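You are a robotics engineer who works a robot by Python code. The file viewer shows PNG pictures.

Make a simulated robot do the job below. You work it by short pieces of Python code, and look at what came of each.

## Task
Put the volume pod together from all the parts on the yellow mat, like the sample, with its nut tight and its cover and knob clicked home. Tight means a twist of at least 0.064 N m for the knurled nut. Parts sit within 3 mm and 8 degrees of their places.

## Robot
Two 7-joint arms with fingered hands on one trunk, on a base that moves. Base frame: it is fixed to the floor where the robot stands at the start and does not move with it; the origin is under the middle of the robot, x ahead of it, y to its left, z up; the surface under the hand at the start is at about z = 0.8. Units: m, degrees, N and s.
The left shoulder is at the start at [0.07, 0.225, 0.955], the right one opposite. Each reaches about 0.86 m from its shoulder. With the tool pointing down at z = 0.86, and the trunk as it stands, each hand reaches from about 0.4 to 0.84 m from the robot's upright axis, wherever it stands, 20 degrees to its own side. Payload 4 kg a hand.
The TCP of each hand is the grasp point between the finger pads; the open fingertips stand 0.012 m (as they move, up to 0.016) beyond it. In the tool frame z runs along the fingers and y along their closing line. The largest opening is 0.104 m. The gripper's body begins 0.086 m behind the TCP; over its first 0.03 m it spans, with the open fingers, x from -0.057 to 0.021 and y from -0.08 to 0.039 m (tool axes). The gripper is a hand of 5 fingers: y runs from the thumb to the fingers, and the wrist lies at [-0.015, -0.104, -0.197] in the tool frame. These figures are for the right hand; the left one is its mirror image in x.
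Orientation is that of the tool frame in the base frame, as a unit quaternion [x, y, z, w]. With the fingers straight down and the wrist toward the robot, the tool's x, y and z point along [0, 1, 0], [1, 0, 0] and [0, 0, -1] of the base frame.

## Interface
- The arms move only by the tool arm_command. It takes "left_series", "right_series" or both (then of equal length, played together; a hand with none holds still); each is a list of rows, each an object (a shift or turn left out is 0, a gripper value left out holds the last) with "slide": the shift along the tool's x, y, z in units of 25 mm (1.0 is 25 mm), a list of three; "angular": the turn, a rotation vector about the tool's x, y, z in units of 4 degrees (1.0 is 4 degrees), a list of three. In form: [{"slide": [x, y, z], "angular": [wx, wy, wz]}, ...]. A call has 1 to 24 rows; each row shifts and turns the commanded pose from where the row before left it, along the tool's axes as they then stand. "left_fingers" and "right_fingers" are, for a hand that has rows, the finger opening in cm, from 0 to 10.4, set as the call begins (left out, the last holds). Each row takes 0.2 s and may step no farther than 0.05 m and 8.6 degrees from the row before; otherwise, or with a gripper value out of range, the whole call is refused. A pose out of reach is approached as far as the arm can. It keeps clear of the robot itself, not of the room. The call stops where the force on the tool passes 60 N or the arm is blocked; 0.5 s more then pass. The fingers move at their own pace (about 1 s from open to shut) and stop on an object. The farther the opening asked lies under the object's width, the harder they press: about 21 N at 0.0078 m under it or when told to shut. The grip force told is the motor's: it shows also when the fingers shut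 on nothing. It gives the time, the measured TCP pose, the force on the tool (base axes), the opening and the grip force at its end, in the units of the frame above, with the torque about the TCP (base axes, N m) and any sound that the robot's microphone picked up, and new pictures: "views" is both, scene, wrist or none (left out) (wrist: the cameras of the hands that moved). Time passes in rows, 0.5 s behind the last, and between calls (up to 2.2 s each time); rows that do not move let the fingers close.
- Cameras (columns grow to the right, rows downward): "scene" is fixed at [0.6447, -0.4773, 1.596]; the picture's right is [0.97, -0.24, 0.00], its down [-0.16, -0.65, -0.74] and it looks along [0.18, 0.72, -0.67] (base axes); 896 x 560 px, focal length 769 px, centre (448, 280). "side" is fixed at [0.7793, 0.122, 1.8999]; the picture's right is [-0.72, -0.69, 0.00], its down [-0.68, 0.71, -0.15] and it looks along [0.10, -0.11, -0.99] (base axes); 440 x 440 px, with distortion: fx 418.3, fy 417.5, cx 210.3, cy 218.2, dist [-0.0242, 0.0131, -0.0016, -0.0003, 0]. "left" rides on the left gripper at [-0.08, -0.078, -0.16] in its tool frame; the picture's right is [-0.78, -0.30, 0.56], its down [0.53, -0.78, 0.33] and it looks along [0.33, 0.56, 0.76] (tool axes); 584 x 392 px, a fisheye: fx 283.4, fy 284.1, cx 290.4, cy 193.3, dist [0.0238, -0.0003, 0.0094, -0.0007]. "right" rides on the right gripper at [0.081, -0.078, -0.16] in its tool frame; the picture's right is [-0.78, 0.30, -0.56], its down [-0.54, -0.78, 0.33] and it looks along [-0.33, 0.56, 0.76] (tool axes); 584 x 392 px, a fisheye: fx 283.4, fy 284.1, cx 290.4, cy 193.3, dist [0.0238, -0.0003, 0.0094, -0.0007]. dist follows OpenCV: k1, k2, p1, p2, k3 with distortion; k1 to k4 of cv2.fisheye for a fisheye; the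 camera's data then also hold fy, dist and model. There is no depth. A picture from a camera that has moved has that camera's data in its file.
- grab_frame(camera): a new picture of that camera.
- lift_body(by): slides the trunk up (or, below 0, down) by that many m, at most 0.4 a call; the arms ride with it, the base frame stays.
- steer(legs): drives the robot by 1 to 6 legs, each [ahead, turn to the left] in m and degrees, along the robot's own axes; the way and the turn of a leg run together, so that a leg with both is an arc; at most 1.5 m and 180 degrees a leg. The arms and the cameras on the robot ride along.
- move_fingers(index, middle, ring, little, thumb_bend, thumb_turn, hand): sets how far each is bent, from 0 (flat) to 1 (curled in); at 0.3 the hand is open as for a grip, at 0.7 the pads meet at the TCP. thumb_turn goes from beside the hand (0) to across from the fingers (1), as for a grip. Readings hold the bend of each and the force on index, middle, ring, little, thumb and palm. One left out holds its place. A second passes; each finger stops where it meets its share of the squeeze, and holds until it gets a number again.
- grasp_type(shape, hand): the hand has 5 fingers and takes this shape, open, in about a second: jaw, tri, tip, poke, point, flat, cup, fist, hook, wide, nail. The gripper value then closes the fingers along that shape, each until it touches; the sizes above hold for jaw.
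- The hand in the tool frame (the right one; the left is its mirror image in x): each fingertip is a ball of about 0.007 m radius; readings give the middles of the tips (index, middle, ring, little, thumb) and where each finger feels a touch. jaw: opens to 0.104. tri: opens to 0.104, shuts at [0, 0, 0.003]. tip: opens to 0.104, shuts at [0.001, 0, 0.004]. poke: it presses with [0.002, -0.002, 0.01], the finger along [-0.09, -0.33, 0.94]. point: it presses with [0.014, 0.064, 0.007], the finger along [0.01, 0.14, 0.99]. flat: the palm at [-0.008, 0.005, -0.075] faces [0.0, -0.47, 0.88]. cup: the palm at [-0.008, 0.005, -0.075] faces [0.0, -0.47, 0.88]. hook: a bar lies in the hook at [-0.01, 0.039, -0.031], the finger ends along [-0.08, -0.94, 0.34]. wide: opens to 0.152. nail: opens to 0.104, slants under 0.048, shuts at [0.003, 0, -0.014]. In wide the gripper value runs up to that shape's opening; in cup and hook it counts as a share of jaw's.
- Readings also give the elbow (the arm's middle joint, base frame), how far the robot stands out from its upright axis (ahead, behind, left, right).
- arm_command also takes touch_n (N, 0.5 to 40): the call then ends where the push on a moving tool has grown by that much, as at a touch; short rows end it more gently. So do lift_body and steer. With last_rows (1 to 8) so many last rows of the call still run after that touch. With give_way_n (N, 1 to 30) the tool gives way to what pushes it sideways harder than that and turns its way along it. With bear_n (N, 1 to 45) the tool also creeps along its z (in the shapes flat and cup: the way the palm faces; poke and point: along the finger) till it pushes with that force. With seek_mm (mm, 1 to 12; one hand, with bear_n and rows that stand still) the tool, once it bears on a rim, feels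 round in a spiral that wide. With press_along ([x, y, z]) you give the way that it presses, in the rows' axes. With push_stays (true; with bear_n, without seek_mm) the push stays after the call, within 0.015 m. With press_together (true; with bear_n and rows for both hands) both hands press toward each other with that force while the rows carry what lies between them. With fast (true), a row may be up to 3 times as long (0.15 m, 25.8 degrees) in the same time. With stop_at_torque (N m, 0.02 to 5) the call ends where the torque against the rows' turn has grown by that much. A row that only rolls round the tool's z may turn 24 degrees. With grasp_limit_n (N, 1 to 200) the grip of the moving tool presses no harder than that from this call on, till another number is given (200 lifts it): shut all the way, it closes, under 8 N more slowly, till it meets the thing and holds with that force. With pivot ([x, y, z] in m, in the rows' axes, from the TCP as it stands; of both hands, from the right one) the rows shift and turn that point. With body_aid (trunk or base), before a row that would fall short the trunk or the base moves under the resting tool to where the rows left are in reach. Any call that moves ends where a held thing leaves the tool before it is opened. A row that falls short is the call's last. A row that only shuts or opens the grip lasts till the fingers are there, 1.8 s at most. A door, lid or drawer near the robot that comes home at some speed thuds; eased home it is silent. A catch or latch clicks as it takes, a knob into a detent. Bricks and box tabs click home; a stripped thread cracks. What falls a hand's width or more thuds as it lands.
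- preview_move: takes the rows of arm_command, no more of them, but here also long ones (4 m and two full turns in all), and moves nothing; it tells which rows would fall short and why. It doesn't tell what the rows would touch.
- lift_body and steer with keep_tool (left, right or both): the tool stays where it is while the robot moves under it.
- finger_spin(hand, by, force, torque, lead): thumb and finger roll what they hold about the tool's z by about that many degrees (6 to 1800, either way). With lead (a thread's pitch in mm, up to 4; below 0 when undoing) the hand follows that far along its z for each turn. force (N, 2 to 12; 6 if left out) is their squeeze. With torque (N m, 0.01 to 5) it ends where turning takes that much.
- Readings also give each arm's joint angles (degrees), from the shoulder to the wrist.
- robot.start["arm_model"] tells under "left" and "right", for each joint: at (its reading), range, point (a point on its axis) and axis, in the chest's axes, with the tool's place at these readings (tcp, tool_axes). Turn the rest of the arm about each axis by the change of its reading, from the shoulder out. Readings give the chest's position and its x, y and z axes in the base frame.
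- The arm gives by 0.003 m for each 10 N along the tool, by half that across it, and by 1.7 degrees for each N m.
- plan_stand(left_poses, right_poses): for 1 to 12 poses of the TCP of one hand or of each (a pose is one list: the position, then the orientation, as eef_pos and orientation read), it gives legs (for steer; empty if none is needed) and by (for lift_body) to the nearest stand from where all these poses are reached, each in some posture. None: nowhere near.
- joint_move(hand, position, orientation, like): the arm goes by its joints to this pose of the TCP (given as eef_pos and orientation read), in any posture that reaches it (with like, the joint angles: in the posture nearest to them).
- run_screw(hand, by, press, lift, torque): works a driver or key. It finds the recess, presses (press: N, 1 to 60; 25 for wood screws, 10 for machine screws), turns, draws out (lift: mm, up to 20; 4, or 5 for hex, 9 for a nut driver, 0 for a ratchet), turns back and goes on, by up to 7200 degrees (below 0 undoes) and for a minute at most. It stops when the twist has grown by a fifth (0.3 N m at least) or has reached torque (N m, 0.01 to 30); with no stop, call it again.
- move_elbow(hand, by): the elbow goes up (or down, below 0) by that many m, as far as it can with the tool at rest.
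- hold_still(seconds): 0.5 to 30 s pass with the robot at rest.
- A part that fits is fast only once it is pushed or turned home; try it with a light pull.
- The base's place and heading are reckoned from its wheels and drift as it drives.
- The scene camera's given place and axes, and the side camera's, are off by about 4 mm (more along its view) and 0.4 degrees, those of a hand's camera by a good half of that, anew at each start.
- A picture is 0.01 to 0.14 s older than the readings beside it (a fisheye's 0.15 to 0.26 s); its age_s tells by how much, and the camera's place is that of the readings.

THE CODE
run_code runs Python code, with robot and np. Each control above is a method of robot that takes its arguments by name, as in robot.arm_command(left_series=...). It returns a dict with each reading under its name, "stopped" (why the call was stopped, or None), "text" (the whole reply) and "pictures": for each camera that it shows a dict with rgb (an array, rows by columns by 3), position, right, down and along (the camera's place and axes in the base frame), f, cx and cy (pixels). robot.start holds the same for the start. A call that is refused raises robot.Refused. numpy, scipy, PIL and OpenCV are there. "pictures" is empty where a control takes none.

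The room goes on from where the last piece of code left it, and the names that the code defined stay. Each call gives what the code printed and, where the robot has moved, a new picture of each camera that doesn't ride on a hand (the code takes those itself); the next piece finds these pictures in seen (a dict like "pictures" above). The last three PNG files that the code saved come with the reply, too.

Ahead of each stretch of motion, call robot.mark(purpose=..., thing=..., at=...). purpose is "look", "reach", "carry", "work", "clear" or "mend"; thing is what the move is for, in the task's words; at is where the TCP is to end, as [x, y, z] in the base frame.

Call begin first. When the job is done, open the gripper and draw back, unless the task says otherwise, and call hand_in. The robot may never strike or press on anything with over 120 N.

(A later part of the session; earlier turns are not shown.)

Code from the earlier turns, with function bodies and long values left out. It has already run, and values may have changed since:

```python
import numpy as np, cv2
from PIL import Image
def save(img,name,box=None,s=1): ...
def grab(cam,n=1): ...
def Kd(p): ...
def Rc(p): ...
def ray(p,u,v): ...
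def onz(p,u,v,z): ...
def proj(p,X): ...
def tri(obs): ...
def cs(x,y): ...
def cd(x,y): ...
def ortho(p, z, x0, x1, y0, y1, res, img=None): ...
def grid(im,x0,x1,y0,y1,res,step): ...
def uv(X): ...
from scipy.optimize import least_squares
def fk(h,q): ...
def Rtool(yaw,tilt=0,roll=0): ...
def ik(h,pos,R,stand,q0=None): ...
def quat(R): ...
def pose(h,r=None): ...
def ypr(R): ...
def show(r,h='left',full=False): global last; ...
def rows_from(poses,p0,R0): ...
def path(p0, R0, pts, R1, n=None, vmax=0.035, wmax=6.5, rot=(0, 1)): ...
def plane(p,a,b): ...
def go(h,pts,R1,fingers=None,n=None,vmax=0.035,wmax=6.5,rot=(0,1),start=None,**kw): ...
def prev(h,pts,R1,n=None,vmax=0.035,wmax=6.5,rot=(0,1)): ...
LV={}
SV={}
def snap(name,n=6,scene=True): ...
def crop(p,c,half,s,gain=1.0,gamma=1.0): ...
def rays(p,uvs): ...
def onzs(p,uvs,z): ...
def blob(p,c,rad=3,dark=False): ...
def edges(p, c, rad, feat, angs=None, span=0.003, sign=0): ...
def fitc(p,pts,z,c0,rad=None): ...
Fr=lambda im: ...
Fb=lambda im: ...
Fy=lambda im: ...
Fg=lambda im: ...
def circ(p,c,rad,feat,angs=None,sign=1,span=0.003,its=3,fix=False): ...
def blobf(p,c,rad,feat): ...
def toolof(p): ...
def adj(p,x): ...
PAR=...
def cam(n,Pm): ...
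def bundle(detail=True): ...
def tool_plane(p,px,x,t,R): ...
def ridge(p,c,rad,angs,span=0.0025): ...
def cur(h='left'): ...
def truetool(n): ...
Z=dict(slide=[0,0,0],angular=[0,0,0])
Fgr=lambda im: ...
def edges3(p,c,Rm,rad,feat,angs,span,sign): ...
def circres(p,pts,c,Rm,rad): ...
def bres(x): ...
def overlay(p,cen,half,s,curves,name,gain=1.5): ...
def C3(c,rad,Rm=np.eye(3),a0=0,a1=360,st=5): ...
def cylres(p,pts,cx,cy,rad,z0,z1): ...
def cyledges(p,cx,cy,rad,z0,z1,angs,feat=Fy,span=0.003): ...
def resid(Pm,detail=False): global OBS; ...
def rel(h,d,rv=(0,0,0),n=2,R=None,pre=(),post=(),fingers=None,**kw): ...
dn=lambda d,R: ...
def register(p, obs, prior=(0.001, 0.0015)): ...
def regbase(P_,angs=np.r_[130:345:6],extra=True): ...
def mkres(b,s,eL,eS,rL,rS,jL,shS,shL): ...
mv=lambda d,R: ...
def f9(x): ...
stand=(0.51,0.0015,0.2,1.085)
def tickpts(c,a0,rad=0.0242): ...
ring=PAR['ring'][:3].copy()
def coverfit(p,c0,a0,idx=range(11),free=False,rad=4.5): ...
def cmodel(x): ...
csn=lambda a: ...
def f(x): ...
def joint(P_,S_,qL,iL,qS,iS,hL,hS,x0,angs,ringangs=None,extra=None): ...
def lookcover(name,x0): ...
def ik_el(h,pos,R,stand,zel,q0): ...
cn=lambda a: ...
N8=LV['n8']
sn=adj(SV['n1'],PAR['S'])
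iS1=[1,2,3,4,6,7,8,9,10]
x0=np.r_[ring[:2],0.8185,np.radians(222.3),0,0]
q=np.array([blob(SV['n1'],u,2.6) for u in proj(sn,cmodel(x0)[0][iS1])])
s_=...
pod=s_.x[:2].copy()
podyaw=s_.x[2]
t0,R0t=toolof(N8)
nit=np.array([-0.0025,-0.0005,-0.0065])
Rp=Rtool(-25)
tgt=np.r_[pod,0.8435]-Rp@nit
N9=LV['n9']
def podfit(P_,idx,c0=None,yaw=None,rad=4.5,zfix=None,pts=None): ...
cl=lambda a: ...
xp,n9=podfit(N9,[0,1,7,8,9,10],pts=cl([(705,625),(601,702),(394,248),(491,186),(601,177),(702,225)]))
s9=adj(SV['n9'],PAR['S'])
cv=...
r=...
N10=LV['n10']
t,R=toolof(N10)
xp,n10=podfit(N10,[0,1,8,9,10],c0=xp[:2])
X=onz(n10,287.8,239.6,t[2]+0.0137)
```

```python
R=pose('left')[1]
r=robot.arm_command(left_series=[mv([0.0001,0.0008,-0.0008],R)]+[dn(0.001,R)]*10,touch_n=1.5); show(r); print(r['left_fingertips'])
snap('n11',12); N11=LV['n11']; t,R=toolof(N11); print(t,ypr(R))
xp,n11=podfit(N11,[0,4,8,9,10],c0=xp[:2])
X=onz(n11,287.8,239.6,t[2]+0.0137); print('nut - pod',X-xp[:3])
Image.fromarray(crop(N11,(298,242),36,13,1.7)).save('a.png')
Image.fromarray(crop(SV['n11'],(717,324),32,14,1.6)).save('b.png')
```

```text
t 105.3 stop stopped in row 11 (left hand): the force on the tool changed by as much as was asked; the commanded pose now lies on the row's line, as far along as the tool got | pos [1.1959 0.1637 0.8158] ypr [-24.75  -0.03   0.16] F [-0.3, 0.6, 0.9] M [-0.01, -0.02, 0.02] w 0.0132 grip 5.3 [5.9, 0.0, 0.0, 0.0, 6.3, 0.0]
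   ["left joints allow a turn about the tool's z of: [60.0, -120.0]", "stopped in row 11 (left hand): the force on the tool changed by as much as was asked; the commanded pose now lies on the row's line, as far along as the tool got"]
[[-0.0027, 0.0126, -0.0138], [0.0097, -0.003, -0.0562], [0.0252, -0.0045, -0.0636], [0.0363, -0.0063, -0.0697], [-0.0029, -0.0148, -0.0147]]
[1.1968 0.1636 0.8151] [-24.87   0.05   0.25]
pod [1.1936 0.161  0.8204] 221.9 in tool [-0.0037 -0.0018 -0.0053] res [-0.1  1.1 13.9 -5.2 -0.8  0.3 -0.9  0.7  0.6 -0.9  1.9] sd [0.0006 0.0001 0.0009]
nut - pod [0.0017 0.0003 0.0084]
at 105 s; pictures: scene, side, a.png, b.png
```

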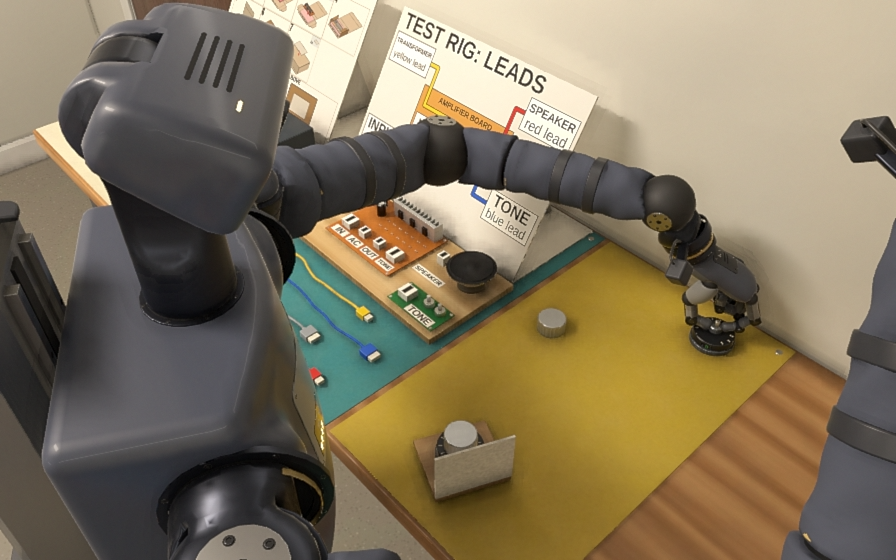

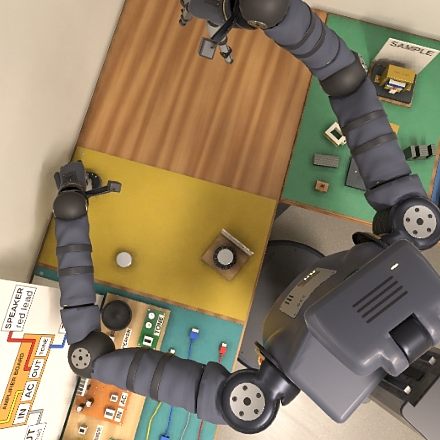

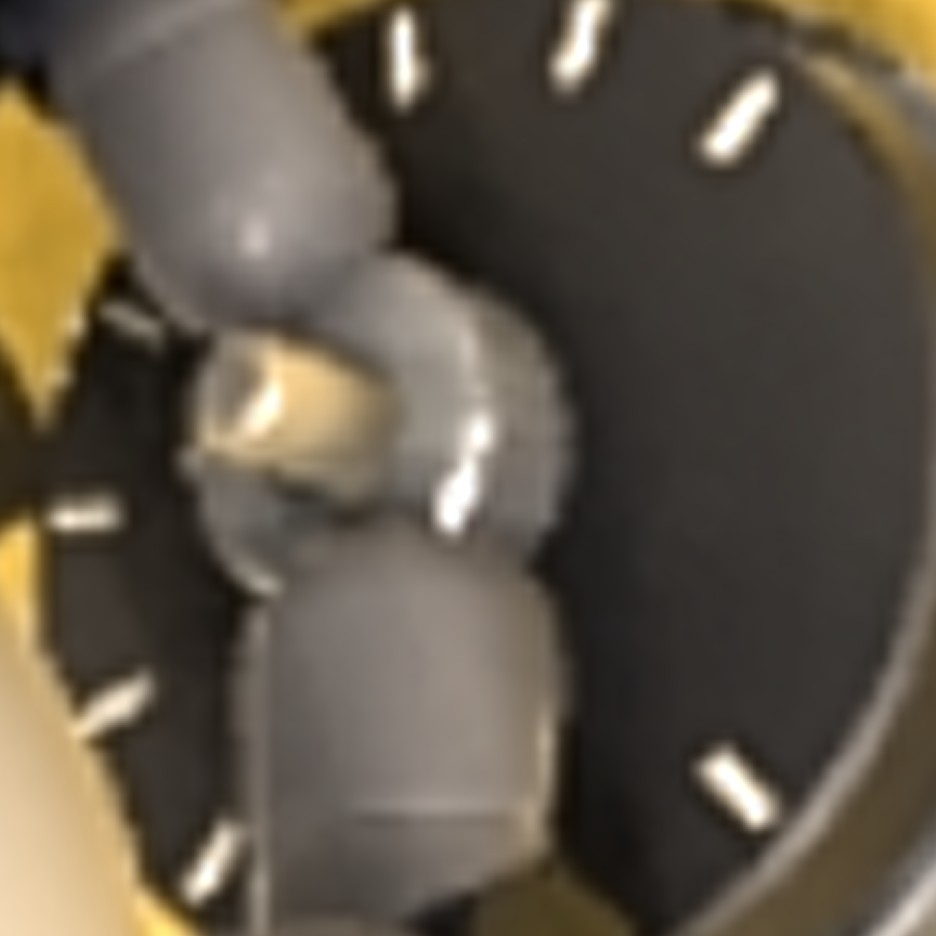

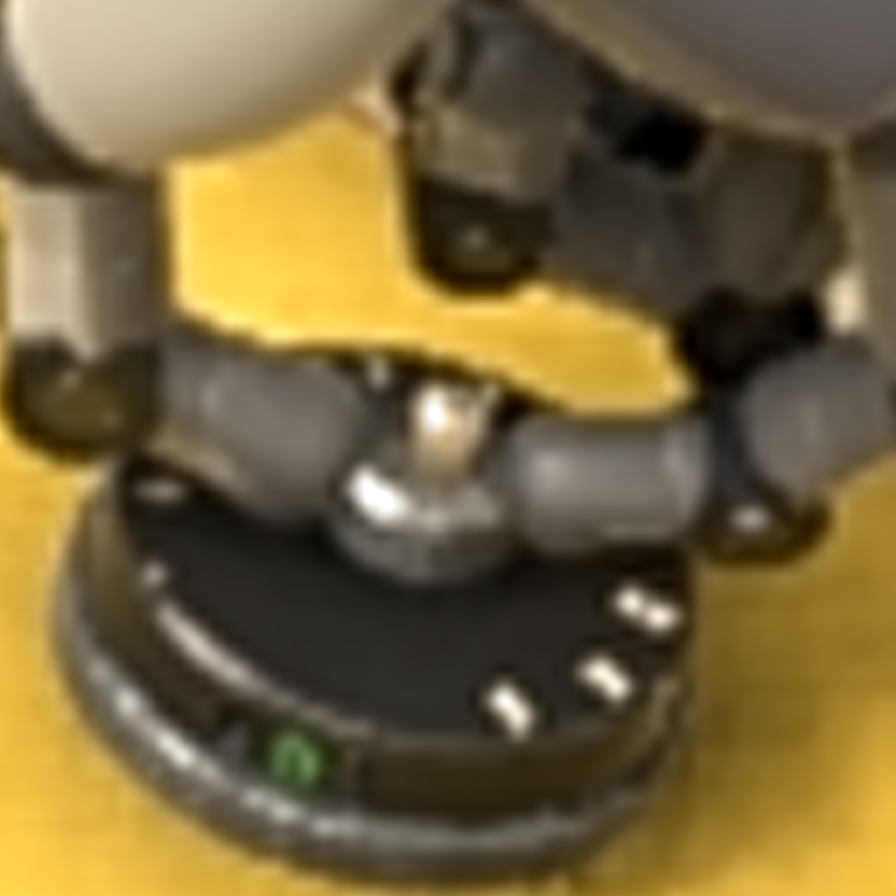

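```python
robot.mark(purpose='reach',thing='cover of the volume pod, to hold it still',at=[1.16,0.085,0.83])
r=robot.grasp_type(shape='point',hand='right'); show(r,'right'); print(r['right_fingertips'],r['right_bend'],r['right_joint angles']); show(r,'left')
Rr=Rtool(62,22); az=np.radians(240)
tipR=np.array(r['right_fingertips'][0]); cpt=np.r_[pod+0.0215*np.array([np.cos(az),np.sin(az)]),0.819+0.007]
tcpR=cpt-Rr@tipR; print(tcpR,[tcpR+Rr@np.array(a) for a in r['right_fingertips']])
pre=tcpR+[0,0,0.03]-0.03*np.array([np.cos(np.radians(62)),np.sin(np.radians(62)),0])
p0,R0_=pose('right'); ps=path(p0,R0_,[p0+[0,0.05,-0.15],pre+[-0.03,-0.07,0.06],pre],Rr,n=18)
q=r['right_joint angles']
for p_,R_ in ps[::2]+ps[-1:]:
    q,e,el=ik('right',p_,R_,stand,q); print(p_,q,e,el,'tip u',uv(p_+R_@tipR))
print(robot.preview_move(right_series=rows_from(ps,p0,R0_))['text'])
RP=grab('right',3); save(RP['rgb'],'a.png',None,2)
```

```text
t 106.9 stop None | pos [ 1.1087 -0.2061  1.1539] ypr [0.24 0.08 0.08] F [0.9, -0.1, -0.8] M [-0.02, 0.02, -0.03] w 0.0 grip 0.0 [0.1, 0.0, 0.1, 0.0, 0.0, 0.0]
[[0.0137, 0.0658, -0.0012], [-0.0103, -0.008, -0.0525], [-0.026, -0.0097, -0.0593], [-0.0368, -0.0104, -0.0612], [0.0192, 0.0305, -0.0258]] [0.26, 0.97, 0.98, 0.96, 0.98, 0.6] [89.9, 27.5, -37.0, 85.0, 50.7, -114.9, 32.8]
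t 106.9 stop None | pos [1.1959 0.1637 0.8159] ypr [-24.75  -0.03   0.16] F [0.2, -1.0, 0.7] M [-0.01, -0.02, 0.01] w 0.0132 grip 4.6 [5.9, 0.0, 0.0, 0.1, 6.0, 0.0]
[1.1658 0.0826 0.8002] [array([1.1821, 0.1425, 0.826 ]), array([1.1621, 0.0538, 0.8459]), array([1.1741, 0.0428, 0.8516]), array([1.183 , 0.0365, 0.8531]), array([1.1576, 0.108 , 0.8356])]
[ 1.1087 -0.2022  1.1428] [  89.   28.  -36.   87.   52. -114.   33.] 0.0 [ 0.8783 -0.367   1.0937] tip u [ 0.952 -0.712  1.145]
[ 1.1091 -0.1885  1.1101] [  83.   29.  -35.   92.   53. -109.   32.] 0.0 [ 0.8738 -0.3746  1.0634] tip u [ 0.96  -0.694  1.114]
[ 1.1103 -0.1659  1.0676] [  75.   30.  -35.   98.   54. -102.   29.] 0.0 [ 0.8658 -0.3799  1.0263] tip u [ 0.972 -0.667  1.075]
[ 1.1129 -0.1345  1.0207] [ 67.  30. -35. 101.  54. -93.  25.] 0.0 [ 0.8555 -0.3797  0.9889] tip u [ 0.988 -0.631  1.031]
[ 1.1171 -0.0963  0.9736] [ 61.  29. -36. 102.  53. -83.  18.] 0.0 [ 0.8459 -0.3715  0.9548] tip u [ 1.007 -0.589  0.988]
[ 1.1231 -0.0548  0.9297] [ 56.  26. -39.  99.  53. -73.  10.] 0.0 [ 0.8392 -0.3557  0.9272] tip u [ 1.028 -0.546  0.948]
[ 1.1308 -0.0142  0.8912] [ 53.  22. -41.  93.  56. -64.  -1.] 0.0 [ 0.8372 -0.3356  0.9094] tip u [ 1.048 -0.506  0.912]
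[1.1396 0.0213 0.8599] [ 52.  18. -43.  86.  60. -58. -12.] 0.0 [ 0.839  -0.3116  0.8986] tip u [ 1.067 -0.472  0.884]
[1.1482 0.0476 0.8375] [ 51.  14. -44.  78.  65. -54. -23.] 0.0 [ 0.8427 -0.2898  0.8948] tip u [ 1.082 -0.449  0.863]
[1.1517 0.0561 0.8302] [ 52.  13. -44.  76.  67. -53. -27.] 0.0 [ 0.8444 -0.2815  0.8945] tip u [ 1.088 -0.442  0.856]
every row is in reach
right fingertips at the last pose, as now bent (base frame): [[1.168, 0.117, 0.856], [1.148, 0.028, 0.877], [1.159, 0.017, 0.882], [1.169, 0.01, 0.883], [1.144, 0.082, 0.865]]
at 107 s; pictures: scene, side, a.png
```

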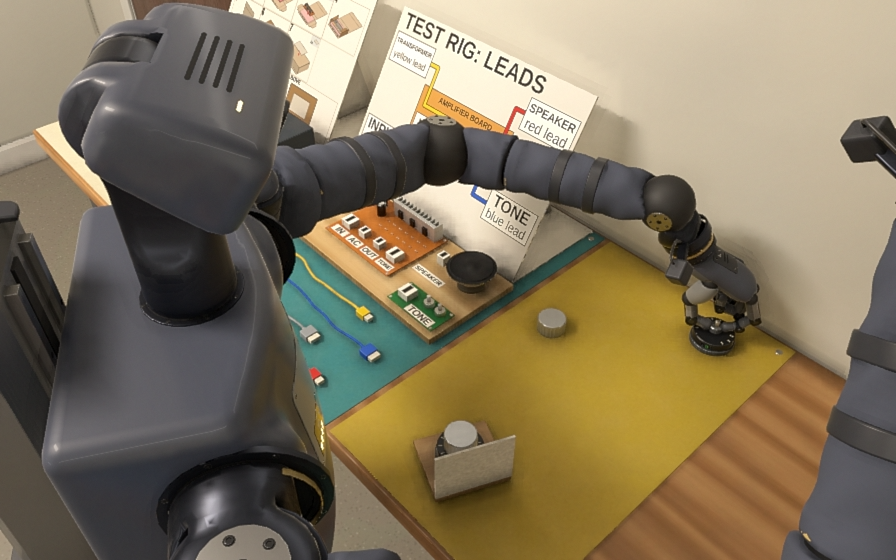

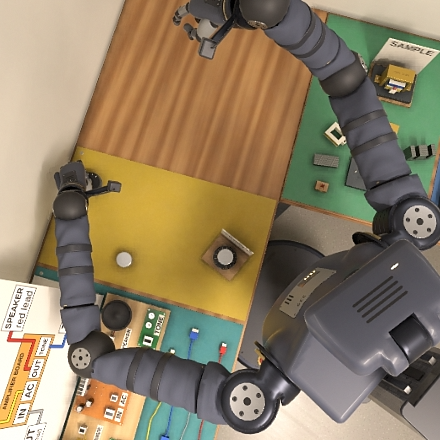

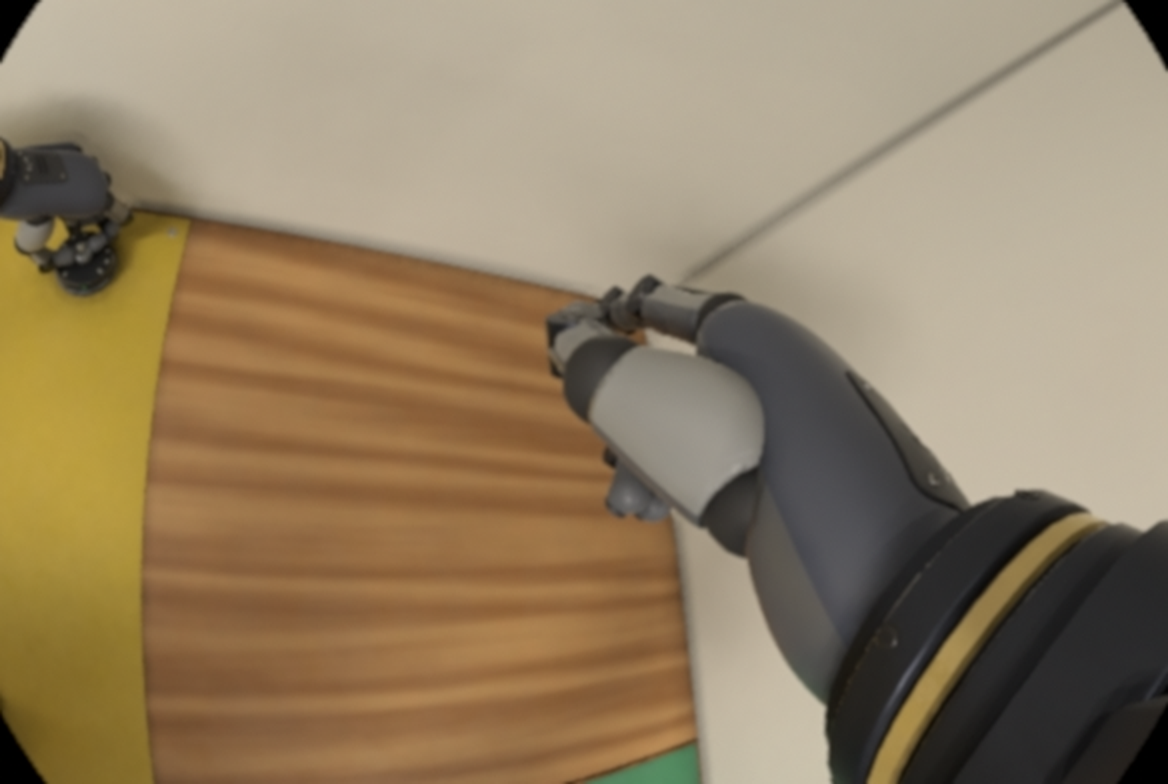

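```python
fw=np.array([np.cos(np.radians(62)),np.sin(np.radians(62)),0])
pre=tcpR+[0,0,0.05]-0.05*fw
robot.mark(purpose='reach',thing='cover of the volume pod, to hold it still',at=tcpR.tolist())
r=go('right',[p0+[0,0.05,-0.14],pre+[-0.02,-0.06,0.06],pre],Rr,n=17,rot=(0,0.9)); print(r['right_elbow'],r['right_joint angles'],r['chest position']); show(r,'left')
snap('h1',8); RH1=grab('right',8)
save(LV['h1']['rgb'],'a.png',None,2); save(RH1['rgb'],'b.png',None,2)
```

```text
t 110.7 stop None | pos [1.141  0.0403 0.8513] ypr [61.9  21.96  0.15] F [0.6, -0.3, 0.5] M [0.0, 0.0, -0.03] w 0.0959 grip 0.1 [0.1, 0.0, 0.0, 0.0, 0.0, 0.0]
   ["right joints allow a turn about the tool's z of: [140.0, -80.0]"]
[0.8492, -0.315, 0.914] [54.8, 18.7, -49.1, 80.6, 71.0, -51.7, -22.5] [0.5087, 0.0014, 1.0853]
t 110.7 stop None | pos [1.196  0.1639 0.8163] ypr [-24.75  -0.13   0.22] F [-0.9, 0.0, 1.5] M [-0.04, 0.0, 0.01] w 0.0124 grip 4.7 [4.7, 0.0, 0.1, 0.1, 4.8, 0.1]
   ["right joints allow a turn about the tool's z of: [140.0, -80.0]"]
at 111 s; pictures: scene, side, a.png, b.png
```

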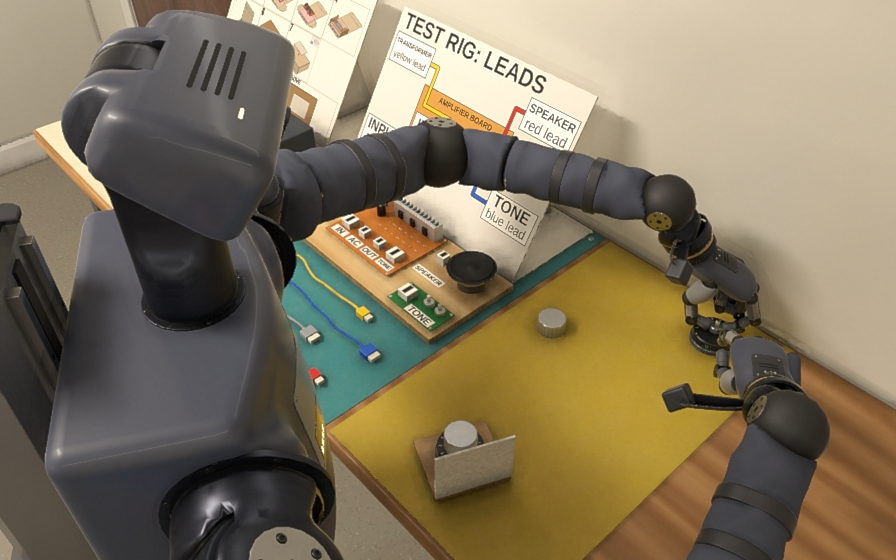

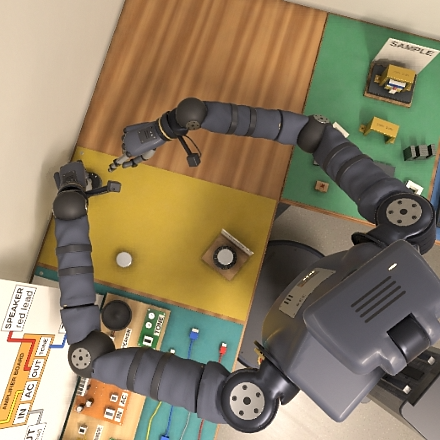

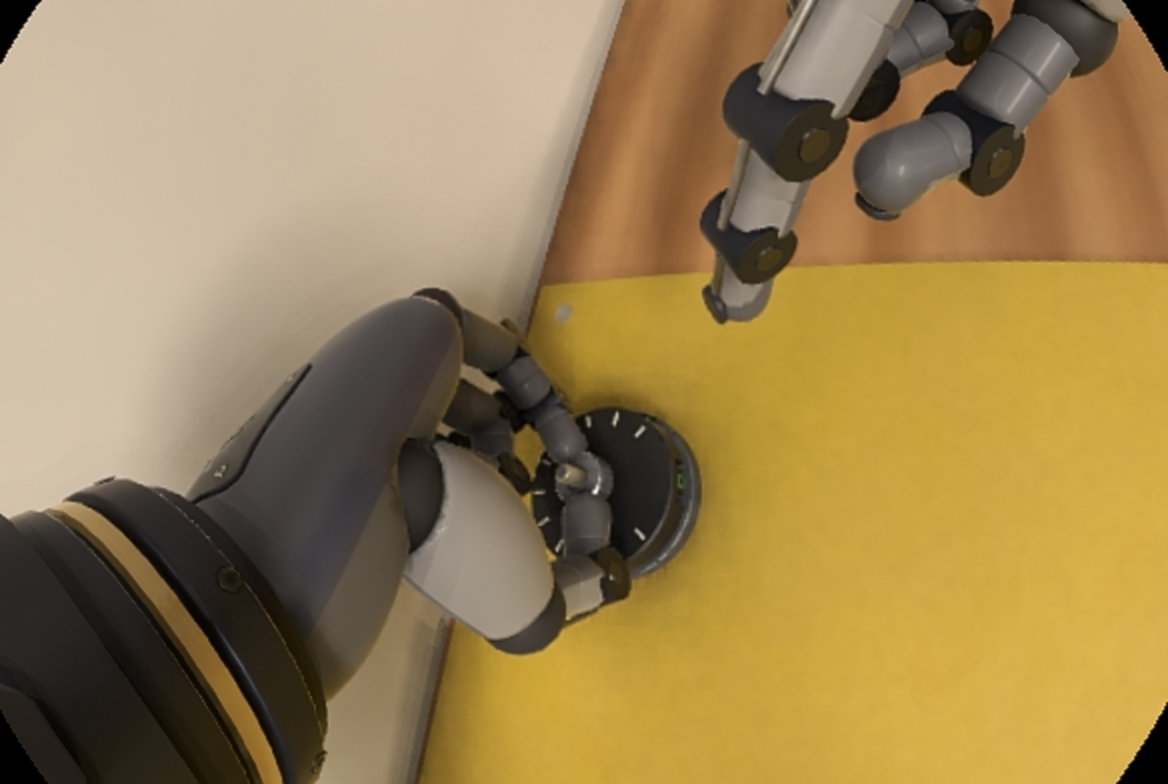

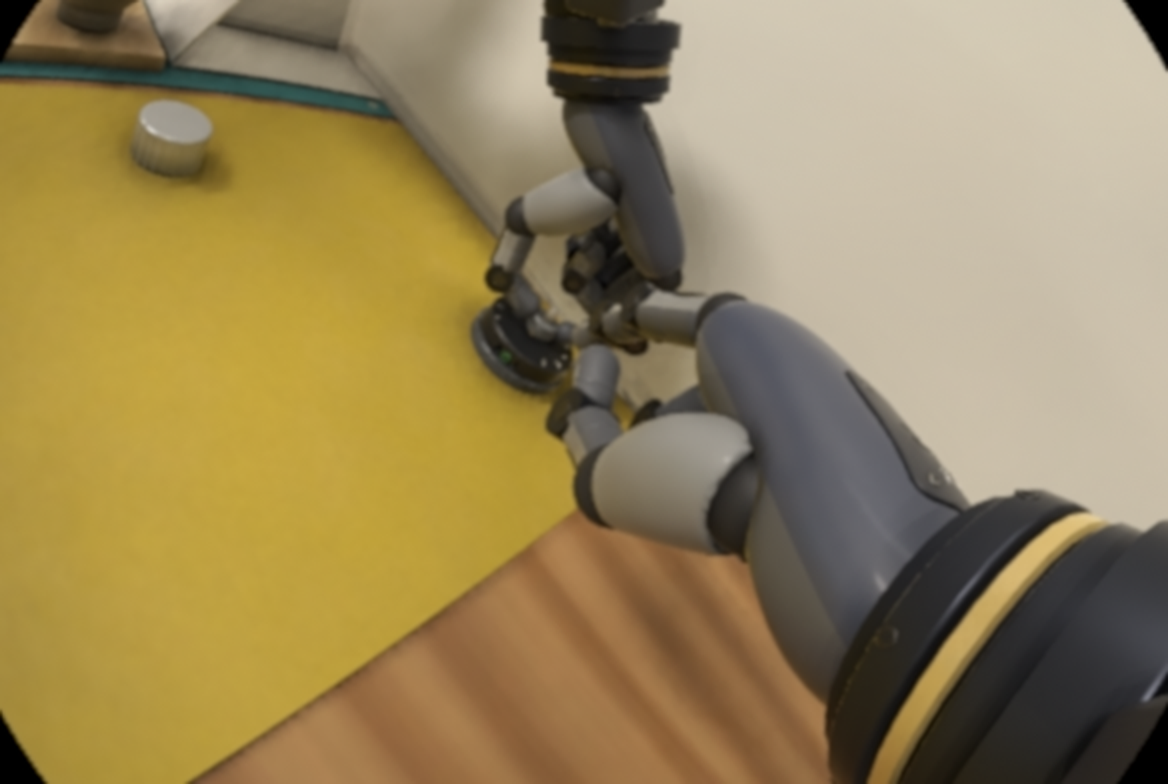

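```python
tr,Rr0=pose('right'); tipR=np.array(r['right_fingertips'][0]); print(r['right_fingertips'])
h1=adj(LV['h1'],PAR['Lc']); print(proj(h1,tr+Rr0@tipR)*2,'seen about (741,295)')
xp,_=podfit(LV['h1'],[0,3,4,8,9,10],c0=pod+[0.001,0])
cpt=np.r_[xp[:2]+0.0215*np.array([np.cos(az),np.sin(az)]),0.8195+0.007+0.005]
tcpR=cpt-Rr@tipR
r=go('right',[tcpR+[0,0,0.022]-0.008*fw,tcpR],Rr,n=7); print(r['right_elbow'],r['right_fingertips']); show(r,'left')
snap('h2',8); RH2=grab('right',8)
save(LV['h2']['rgb'],'a.png',None,2); Image.fromarray(crop(RH2,(285,165),60,8,1.4)).save('b.png')
h2=adj(LV['h2'],PAR['Lc']); tr,Rr0=pose('right'); print(tr+Rr0@tipR,cpt,proj(h2,tr+Rr0@tipR)*2)
```

```text
[[0.0138, 0.0627, -0.0004], [-0.0096, -0.0071, -0.0572], [-0.025, -0.0087, -0.0628], [-0.0364, -0.0097, -0.0664], [0.0185, 0.0307, -0.0267]]
[[731.7784 304.3368]] seen about (741,295)
pod [1.1938 0.161  0.8203] 221.7 in tool [-0.0039 -0.0018 -0.0047] res [-0.8  1.   0.5  0.2  7.5 -1.5 -1.2  0.1 -0.7  0.5  0.8 -0.8  1.8] sd [0.0003 0.0001 0.0005]
t 112.4 stop None | pos [1.1686 0.0824 0.8054] ypr [61.79 21.85  0.14] F [0.3, 0.1, -1.0] M [0.0, -0.02, 0.02] w 0.0959 grip 0.0 [0.0, 0.0, 0.0, 0.1, 0.0, 0.0]
   ["right joints allow a turn about the tool's z of: [110.0, -50.0]"]
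[0.8542, -0.2599, 0.9108] [[0.0138, 0.0627, -0.0004], [-0.0096, -0.0071, -0.0572], [-0.025, -0.0087, -0.0628], [-0.0364, -0.0097, -0.0664], [0.0185, 0.0307, -0.0267]]
t 112.4 stop None | pos [1.196  0.1638 0.8163] ypr [-24.75  -0.13   0.22] F [-0.8, 0.2, 0.9] M [-0.01, -0.03, 0.0] w 0.0124 grip 5.2 [4.8, 0.0, 0.0, 0.0, 4.8, 0.0]
   ["right joints allow a turn about the tool's z of: [110.0, -50.0]"]
[1.1839 0.1401 0.8291] [1.183  0.1424 0.8315] [[637.1629 445.9957]]
at 112 s; pictures: scene, side, a.png, b.png
```

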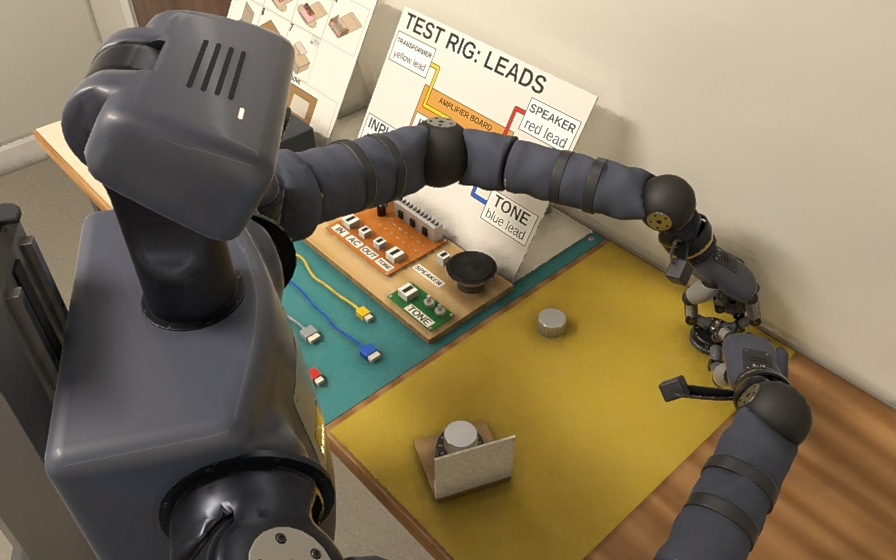

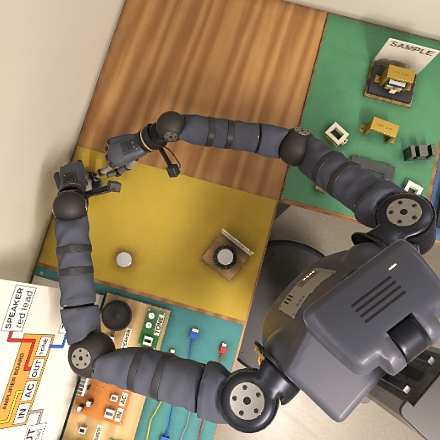

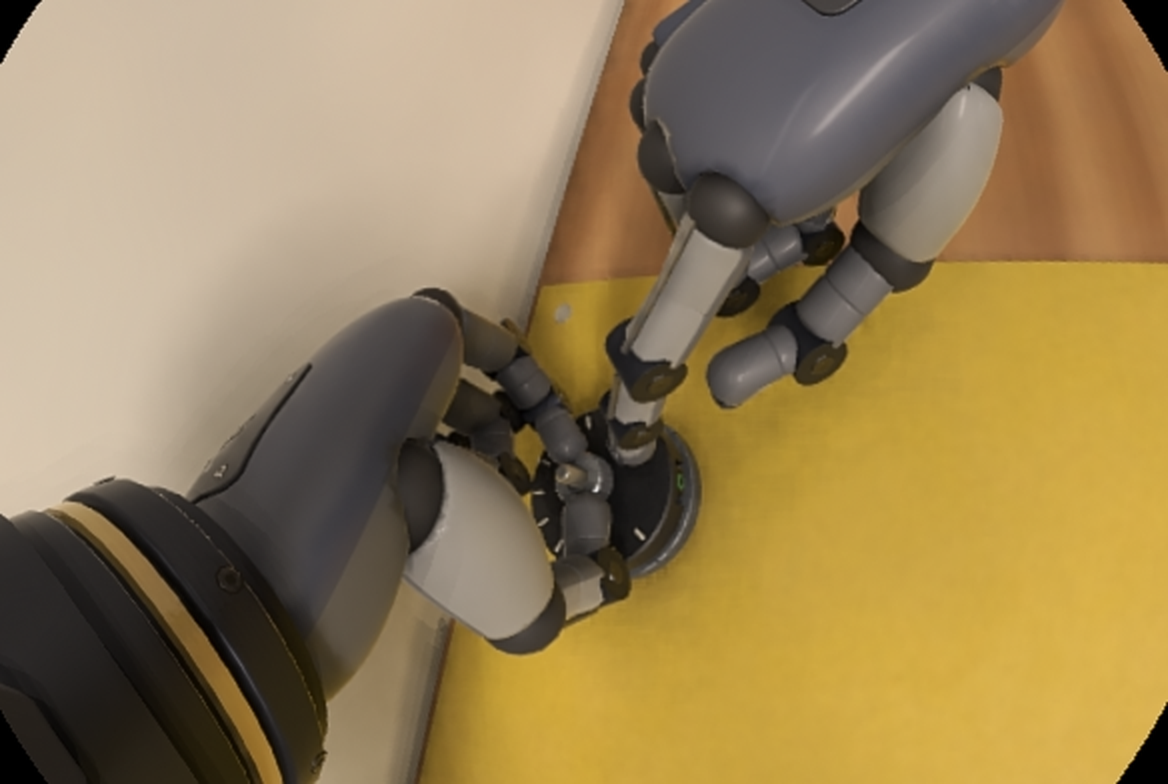

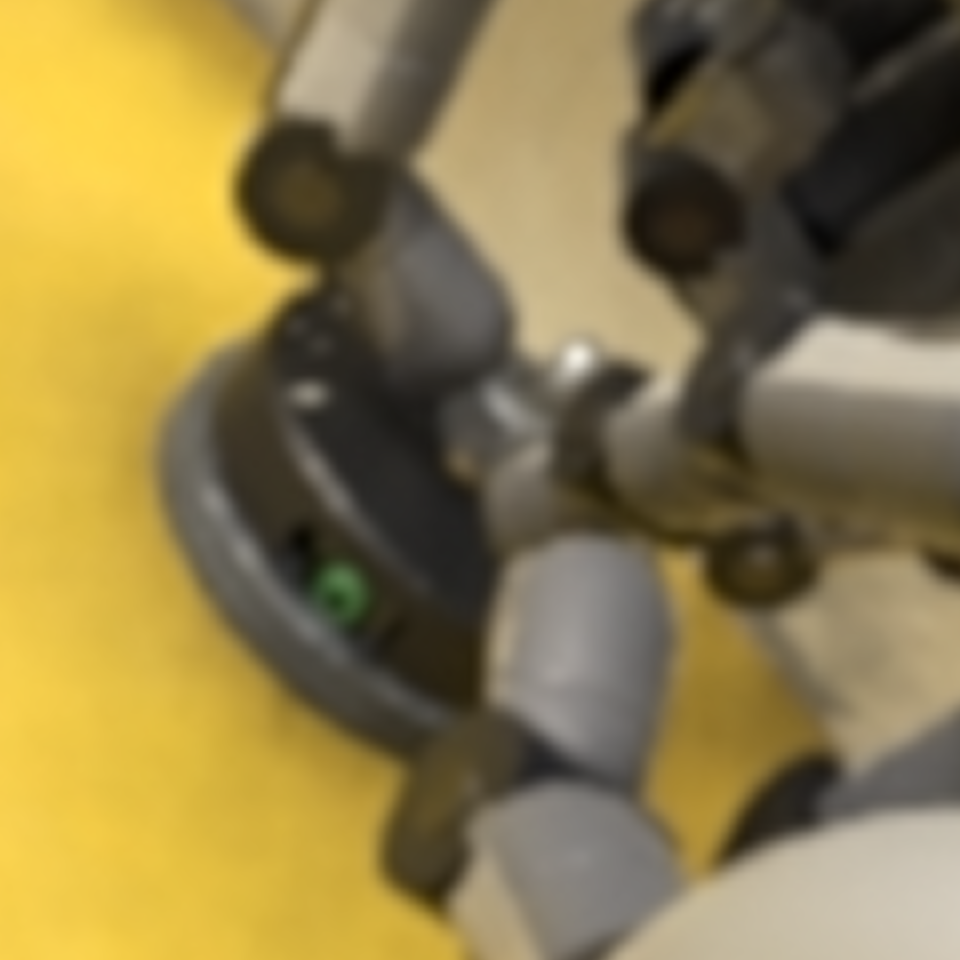

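```python
tr,Rr0=pose('right')
robot.mark(purpose='work',thing='hold the volume pod down on the mat',at=(tr-[0,0,0.003]).tolist())
r=robot.arm_command(right_series=[Z]*10,bear_n=6,press_along=(Rr0.T@np.array([0,0,-1.])).tolist(),push_stays=True); show(r,'right'); print(r['right_fingertips']); show(r,'left'); print(r['left_fingertips'])
def lookn(name):
    snap(name,10); Rv=grab('right',10); RV[name]=Rv
    Image.fromarray(crop(LV[name],(305,242),48,10,1.7)).save('a.png'); Image.fromarray(crop(Rv,(280,165),40,11,1.6)).save('b.png')
    Image.fromarray(crop(SV[name],(717,328),30,14,1.6)).save('c.png')
RV={}
lookn('h3')
xp,_=podfit(LV['h3'],[0,3,4],c0=pod+[0.001,0])
```

```text
t 114.6 stop None | pos [1.1696 0.0826 0.8004] ypr [61.85 22.77  0.24] F [-0.4, -2.4, 6.4] M [0.33, -0.08, 0.04] w 0.0 grip 0.0 [5.6, 0.1, 0.0, 0.0, 0.1, 0.0]
   ["right joints allow a turn about the tool's z of: [100.0, -50.0]"]
[[0.0133, 0.064, 0.0], [-0.0096, -0.0071, -0.0572], [-0.025, -0.0087, -0.0628], [-0.0364, -0.0097, -0.0664], [0.0185, 0.0307, -0.0267]]
t 114.6 stop None | pos [1.1964 0.1642 0.8165] ypr [-24.75  -0.13   0.22] F [-0.5, -0.4, 0.0] M [0.02, 0.01, 0.0] w 0.0122 grip 5.0 [4.6, 0.0, 0.0, 0.0, 4.4, 0.1]
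   ["right joints allow a turn about the tool's z of: [100.0, -50.0]"]
[[-0.0041, 0.0132, -0.0137], [0.0097, -0.003, -0.0562], [0.0252, -0.0045, -0.0636], [0.0363, -0.0063, -0.0697], [-0.0029, -0.0148, -0.0147]]
pod [1.1915 0.1617 0.8218] 222.8 in tool [-0.0034 -0.0018 -0.0056] res [-1.  -0.3 -0.1  3.5 10.3 -0.8  3.3] sd [0.0009 0.0005 0.0015]
at 115 s; pictures: scene, side, a.png, b.png, c.png
```

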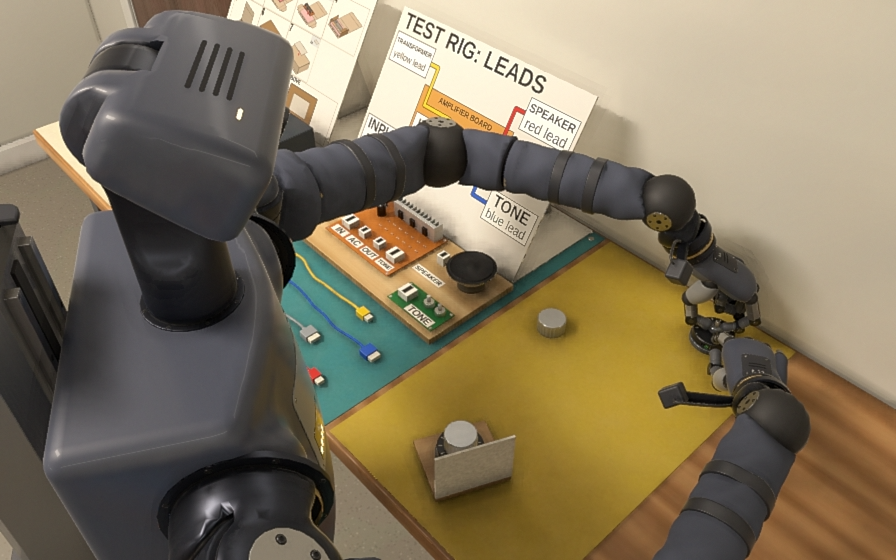

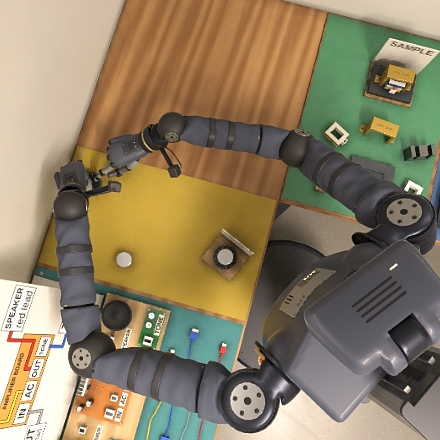

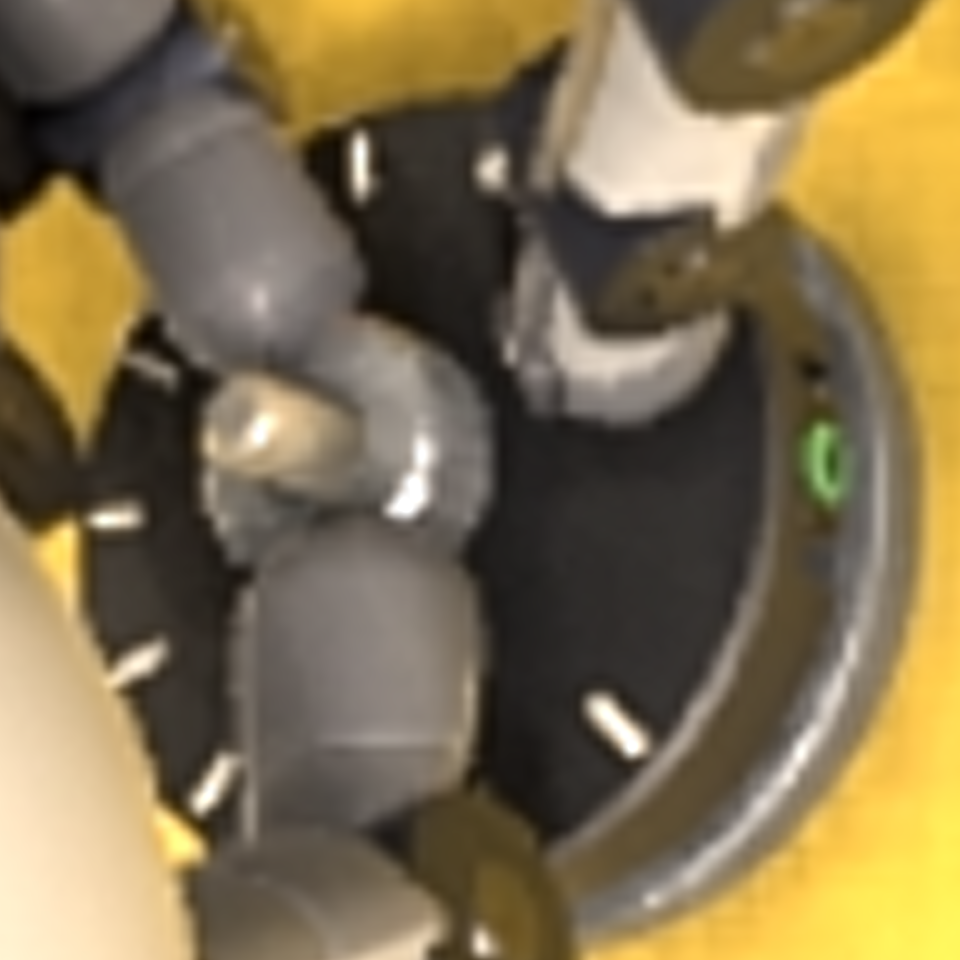

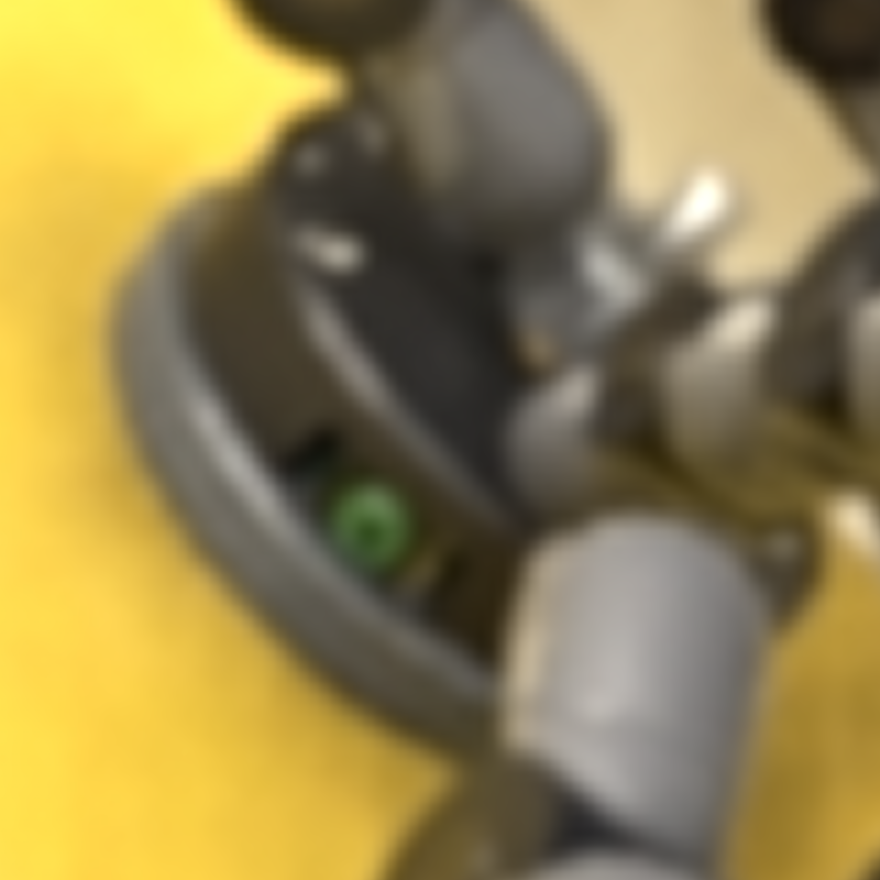

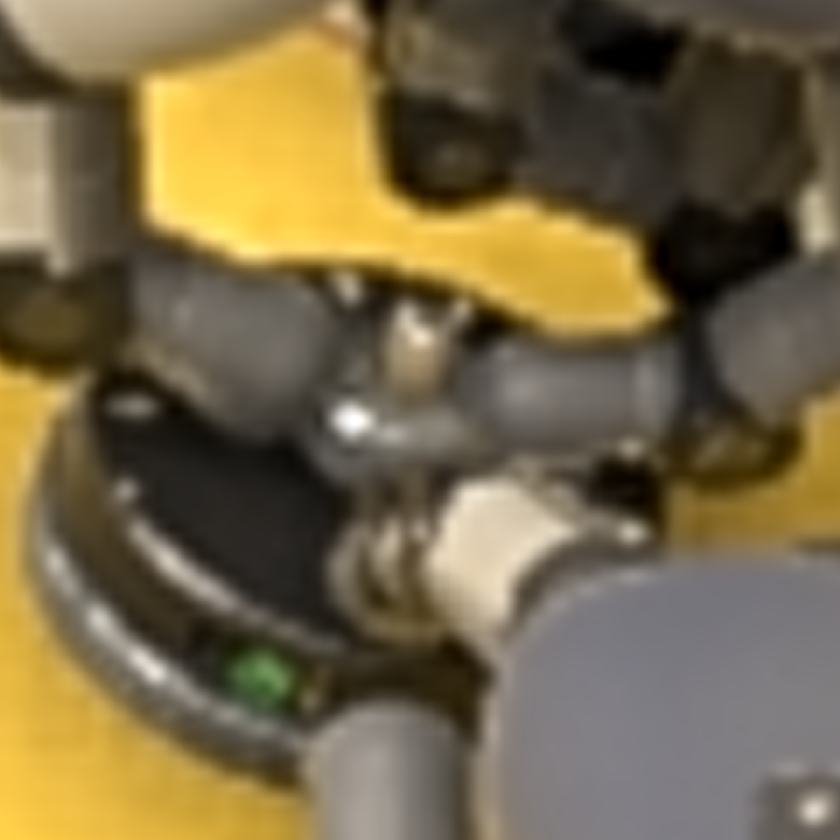

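```python
tl,R=pose('left')
robot.mark(purpose='work',thing='screw the knurled nut down',at=(tl-[0,0,0.003]).tolist())
r=robot.arm_command(left_series=[dn(0.0015,R)],grasp_limit_n=8); show(r); print(r['right_force'],r['right_finger forces'])
r=robot.finger_spin(hand='left',by=360,force=6,lead=1.0); show(r); print(r['left_fingertips'],r['right_force'],r['right_finger forces'])
lookn('h4')
```

```text
t 115.3 stop None | pos [1.1964 0.164  0.8161] ypr [-24.75   0.03   0.25] F [1.4, 0.2, 2.6] M [0.02, -0.01, 0.0] w 0.0118 grip 7.9 [7.8, 0.1, 0.0, 0.0, 7.0, 0.0]
   ["left joints allow a turn about the tool's z of: [60.0, -120.0]"]
[-1.3, -1.3, 5.7] [5.5, 0.0, 0.0, 0.1, 0.0, 0.0]
t 139.6 stop None | pos [1.1954 0.1623 0.8147] ypr [-24.75  -0.13   0.22] F [0.3, 0.3, -0.3] M [0.01, 0.0, 0.06] w 0.0193 grip 0.0 [0.0, 0.0, 0.0, 0.0, 0.0, 0.0]
   ['fingers rolled: 358.0', 'strokes: 12']
[[-0.0028, 0.0165, -0.0143], [0.0085, -0.003, -0.0509], [0.0241, -0.0059, -0.0578], [0.0364, -0.0062, -0.0652], [-0.0031, -0.0178, -0.0151]] [0.8, 0.6, 6.9] [6.1, 0.1, 0.1, 0.0, 0.0, 0.0]
at 140 s; pictures: scene, side, a.png, b.png, c.png
```

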